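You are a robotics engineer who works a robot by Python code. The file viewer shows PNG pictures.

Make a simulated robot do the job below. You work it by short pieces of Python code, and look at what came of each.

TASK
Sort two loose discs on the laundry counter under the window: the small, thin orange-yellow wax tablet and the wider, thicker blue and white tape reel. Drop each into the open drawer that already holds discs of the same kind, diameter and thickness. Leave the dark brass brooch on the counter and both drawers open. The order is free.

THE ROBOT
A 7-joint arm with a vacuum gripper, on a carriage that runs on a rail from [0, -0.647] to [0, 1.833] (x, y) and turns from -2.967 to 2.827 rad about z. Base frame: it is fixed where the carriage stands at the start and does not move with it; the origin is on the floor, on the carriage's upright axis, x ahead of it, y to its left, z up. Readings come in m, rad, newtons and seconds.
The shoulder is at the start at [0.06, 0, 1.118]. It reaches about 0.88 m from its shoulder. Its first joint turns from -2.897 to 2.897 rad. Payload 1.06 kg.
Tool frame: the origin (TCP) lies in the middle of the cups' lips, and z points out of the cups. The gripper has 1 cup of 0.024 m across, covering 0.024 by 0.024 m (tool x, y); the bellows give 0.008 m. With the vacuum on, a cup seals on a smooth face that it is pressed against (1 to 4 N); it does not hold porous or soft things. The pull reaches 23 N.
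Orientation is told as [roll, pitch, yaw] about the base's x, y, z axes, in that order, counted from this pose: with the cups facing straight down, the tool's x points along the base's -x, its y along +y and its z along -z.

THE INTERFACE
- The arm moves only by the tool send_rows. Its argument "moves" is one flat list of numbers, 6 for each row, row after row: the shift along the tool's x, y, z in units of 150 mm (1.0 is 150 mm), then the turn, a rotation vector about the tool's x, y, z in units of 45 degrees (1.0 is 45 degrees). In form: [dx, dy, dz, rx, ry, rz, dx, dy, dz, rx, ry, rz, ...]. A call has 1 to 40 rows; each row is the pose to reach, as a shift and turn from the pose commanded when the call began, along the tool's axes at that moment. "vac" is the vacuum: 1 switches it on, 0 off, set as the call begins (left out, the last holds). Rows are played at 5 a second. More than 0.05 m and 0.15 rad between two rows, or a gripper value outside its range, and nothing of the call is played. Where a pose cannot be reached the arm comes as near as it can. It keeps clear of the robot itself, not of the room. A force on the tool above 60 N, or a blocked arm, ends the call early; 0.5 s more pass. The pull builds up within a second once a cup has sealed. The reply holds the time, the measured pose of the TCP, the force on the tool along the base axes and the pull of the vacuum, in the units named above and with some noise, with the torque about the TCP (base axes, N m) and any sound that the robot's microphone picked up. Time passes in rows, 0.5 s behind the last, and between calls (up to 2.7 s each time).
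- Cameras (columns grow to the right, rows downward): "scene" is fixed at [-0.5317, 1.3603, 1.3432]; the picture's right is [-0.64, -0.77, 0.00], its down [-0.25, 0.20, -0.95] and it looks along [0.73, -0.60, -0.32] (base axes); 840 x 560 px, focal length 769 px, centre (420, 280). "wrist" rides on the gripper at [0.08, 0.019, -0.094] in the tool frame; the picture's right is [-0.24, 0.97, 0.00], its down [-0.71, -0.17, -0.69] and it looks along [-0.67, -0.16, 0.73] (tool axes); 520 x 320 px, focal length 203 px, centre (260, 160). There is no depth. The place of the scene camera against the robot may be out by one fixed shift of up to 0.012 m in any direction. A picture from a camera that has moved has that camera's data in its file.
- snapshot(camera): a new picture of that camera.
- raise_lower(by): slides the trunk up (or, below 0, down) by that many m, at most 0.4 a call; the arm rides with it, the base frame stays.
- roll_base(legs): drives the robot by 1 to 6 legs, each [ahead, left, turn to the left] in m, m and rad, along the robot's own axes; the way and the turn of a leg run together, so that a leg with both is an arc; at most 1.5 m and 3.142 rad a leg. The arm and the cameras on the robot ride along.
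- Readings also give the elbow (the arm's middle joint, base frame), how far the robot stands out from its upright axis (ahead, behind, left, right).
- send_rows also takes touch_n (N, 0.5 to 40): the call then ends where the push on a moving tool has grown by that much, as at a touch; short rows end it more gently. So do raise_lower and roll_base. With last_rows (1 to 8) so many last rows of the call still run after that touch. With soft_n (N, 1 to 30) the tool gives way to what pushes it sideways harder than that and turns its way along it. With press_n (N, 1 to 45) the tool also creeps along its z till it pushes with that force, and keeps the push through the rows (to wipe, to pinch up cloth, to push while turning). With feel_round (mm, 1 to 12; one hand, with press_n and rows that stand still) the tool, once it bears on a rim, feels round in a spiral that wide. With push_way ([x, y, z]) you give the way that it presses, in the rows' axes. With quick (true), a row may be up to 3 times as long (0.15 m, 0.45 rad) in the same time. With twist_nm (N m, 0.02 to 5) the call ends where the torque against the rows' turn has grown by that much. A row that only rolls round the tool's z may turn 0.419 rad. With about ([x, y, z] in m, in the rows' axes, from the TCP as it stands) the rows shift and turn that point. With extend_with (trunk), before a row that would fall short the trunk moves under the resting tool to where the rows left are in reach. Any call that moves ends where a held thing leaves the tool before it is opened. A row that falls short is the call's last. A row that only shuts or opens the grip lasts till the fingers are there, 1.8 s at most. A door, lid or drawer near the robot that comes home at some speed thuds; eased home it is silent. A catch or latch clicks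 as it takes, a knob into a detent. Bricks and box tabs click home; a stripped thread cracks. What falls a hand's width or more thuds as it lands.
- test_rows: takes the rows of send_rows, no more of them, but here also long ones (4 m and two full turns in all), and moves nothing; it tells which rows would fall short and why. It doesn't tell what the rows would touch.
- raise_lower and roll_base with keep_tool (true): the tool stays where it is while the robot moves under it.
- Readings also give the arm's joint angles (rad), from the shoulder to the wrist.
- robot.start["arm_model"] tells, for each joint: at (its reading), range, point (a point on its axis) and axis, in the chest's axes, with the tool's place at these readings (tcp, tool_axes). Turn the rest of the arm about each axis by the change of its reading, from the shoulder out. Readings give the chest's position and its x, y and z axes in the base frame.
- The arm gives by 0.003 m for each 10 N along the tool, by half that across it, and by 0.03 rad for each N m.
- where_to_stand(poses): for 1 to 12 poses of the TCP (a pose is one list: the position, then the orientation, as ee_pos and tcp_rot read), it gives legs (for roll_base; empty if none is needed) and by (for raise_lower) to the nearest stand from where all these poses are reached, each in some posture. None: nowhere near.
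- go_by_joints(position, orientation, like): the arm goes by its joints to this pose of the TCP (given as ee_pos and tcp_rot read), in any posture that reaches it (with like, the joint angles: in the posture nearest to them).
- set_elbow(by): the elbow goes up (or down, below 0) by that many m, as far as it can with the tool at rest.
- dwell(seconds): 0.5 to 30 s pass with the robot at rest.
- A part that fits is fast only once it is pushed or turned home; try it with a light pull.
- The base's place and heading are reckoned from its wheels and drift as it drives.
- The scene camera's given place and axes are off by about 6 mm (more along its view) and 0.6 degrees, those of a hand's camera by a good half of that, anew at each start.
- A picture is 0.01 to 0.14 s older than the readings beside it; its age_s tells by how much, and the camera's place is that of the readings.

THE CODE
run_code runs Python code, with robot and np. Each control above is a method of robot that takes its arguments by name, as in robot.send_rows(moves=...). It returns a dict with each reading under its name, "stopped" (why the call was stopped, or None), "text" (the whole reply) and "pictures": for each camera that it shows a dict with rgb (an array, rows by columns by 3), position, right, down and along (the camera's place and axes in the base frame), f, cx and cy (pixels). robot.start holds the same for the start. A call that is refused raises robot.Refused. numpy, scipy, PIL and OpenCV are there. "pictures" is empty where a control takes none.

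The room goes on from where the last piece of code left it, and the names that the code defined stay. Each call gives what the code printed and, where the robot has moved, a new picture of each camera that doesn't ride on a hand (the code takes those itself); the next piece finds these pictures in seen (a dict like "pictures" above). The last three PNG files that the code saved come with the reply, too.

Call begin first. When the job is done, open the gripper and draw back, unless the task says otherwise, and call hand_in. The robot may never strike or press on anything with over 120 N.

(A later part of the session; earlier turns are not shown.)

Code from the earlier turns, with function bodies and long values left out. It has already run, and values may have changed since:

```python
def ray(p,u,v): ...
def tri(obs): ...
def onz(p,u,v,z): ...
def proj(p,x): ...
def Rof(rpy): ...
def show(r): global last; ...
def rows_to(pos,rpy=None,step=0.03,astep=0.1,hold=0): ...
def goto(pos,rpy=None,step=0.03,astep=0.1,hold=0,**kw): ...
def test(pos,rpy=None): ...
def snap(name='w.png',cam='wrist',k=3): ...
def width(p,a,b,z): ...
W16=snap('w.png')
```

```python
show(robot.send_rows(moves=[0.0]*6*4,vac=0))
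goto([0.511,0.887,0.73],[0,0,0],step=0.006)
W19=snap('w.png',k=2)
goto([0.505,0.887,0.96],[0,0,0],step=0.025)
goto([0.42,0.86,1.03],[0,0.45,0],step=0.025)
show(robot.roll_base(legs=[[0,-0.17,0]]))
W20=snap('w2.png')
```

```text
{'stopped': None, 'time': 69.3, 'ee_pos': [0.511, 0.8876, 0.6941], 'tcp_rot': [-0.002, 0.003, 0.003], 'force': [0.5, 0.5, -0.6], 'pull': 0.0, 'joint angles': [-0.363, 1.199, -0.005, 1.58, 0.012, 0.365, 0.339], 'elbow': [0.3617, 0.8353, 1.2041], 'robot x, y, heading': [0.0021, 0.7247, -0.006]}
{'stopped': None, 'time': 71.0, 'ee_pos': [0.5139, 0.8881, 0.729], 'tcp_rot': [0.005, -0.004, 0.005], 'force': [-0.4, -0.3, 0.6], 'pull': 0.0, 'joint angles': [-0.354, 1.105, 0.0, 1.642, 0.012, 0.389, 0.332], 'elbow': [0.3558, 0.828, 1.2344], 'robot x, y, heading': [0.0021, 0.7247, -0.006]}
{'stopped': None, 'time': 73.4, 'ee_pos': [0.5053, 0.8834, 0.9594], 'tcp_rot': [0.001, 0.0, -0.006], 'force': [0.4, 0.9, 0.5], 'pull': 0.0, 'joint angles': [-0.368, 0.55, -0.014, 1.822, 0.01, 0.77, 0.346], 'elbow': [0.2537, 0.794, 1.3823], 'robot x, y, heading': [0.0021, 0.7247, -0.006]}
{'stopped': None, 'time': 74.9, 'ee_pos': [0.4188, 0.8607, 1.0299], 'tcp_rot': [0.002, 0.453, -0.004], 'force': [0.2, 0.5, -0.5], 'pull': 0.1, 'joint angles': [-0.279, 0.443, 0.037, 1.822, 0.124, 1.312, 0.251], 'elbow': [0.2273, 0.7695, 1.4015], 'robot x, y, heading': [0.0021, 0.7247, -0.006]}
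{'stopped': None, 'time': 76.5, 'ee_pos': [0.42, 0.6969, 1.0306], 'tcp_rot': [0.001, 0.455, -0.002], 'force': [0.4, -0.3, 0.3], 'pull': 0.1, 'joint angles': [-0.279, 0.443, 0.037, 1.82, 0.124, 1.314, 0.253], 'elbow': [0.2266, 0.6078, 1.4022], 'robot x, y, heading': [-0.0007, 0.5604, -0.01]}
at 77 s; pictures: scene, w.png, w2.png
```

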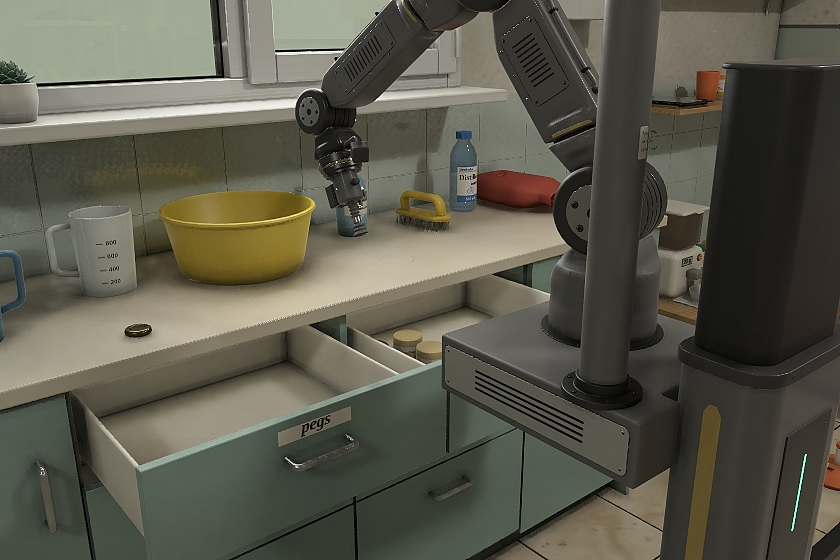

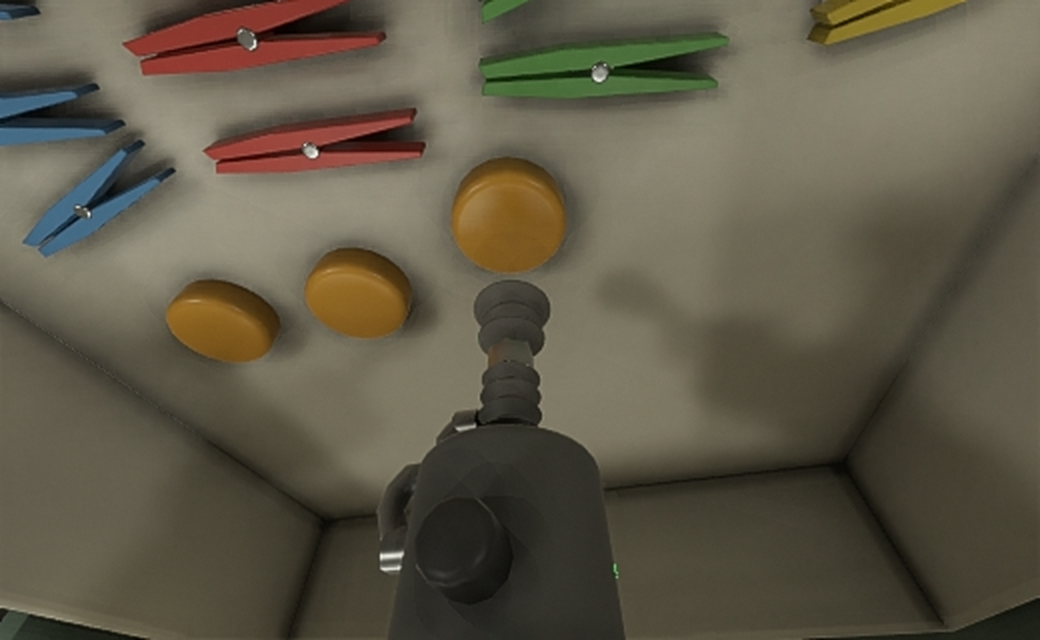

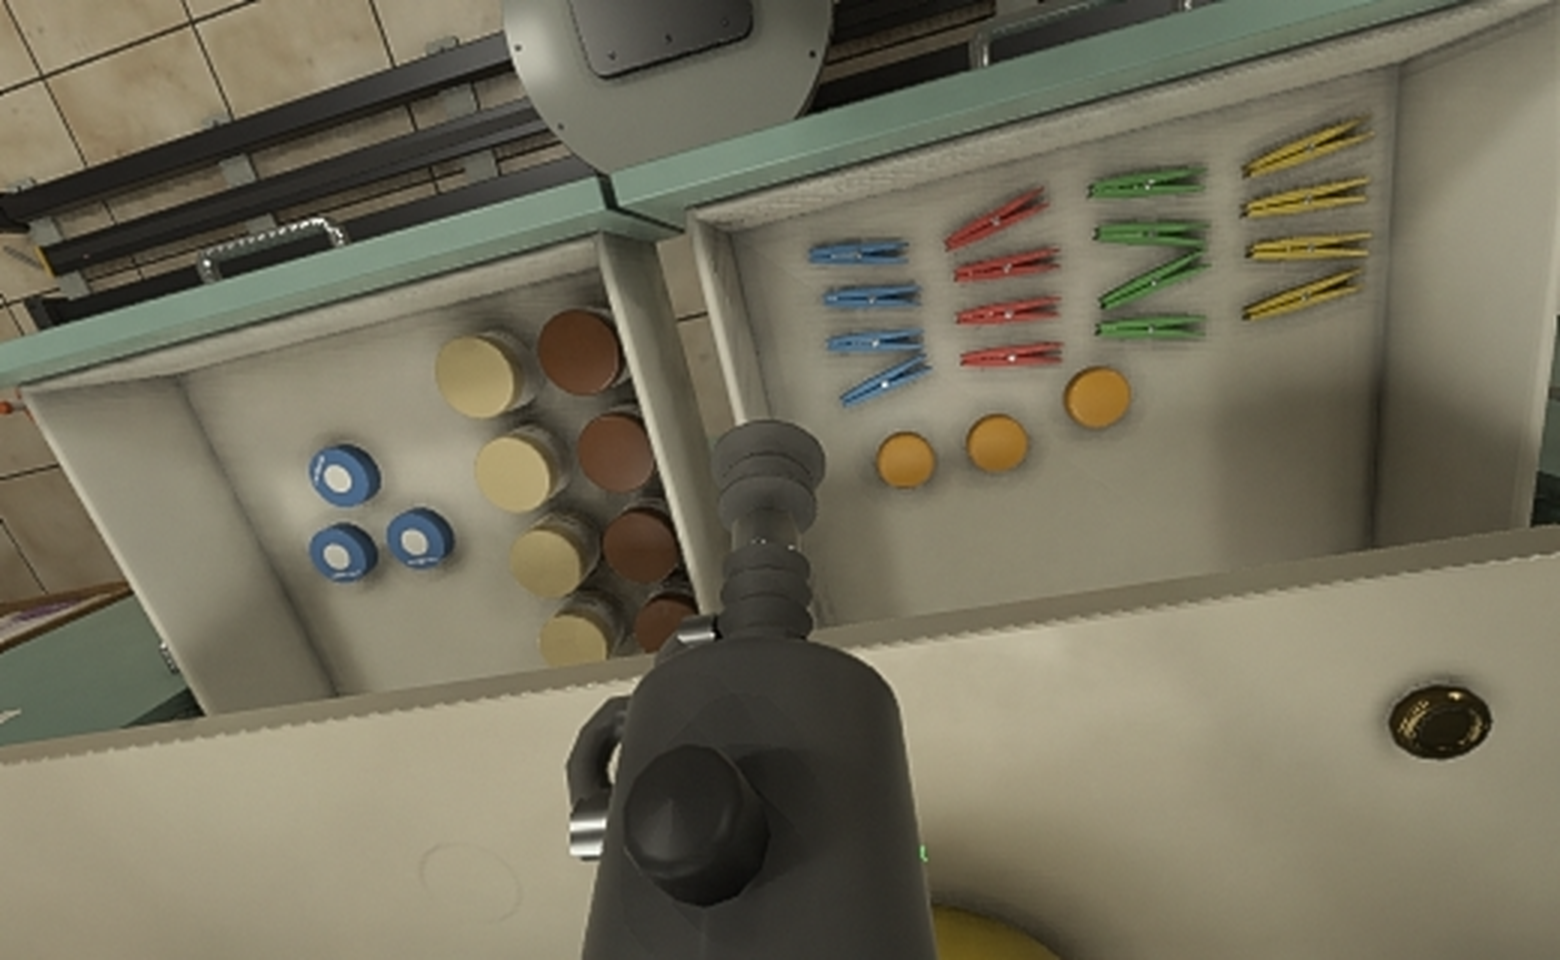

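Request:
hand_in()

```text
Handed in.
```

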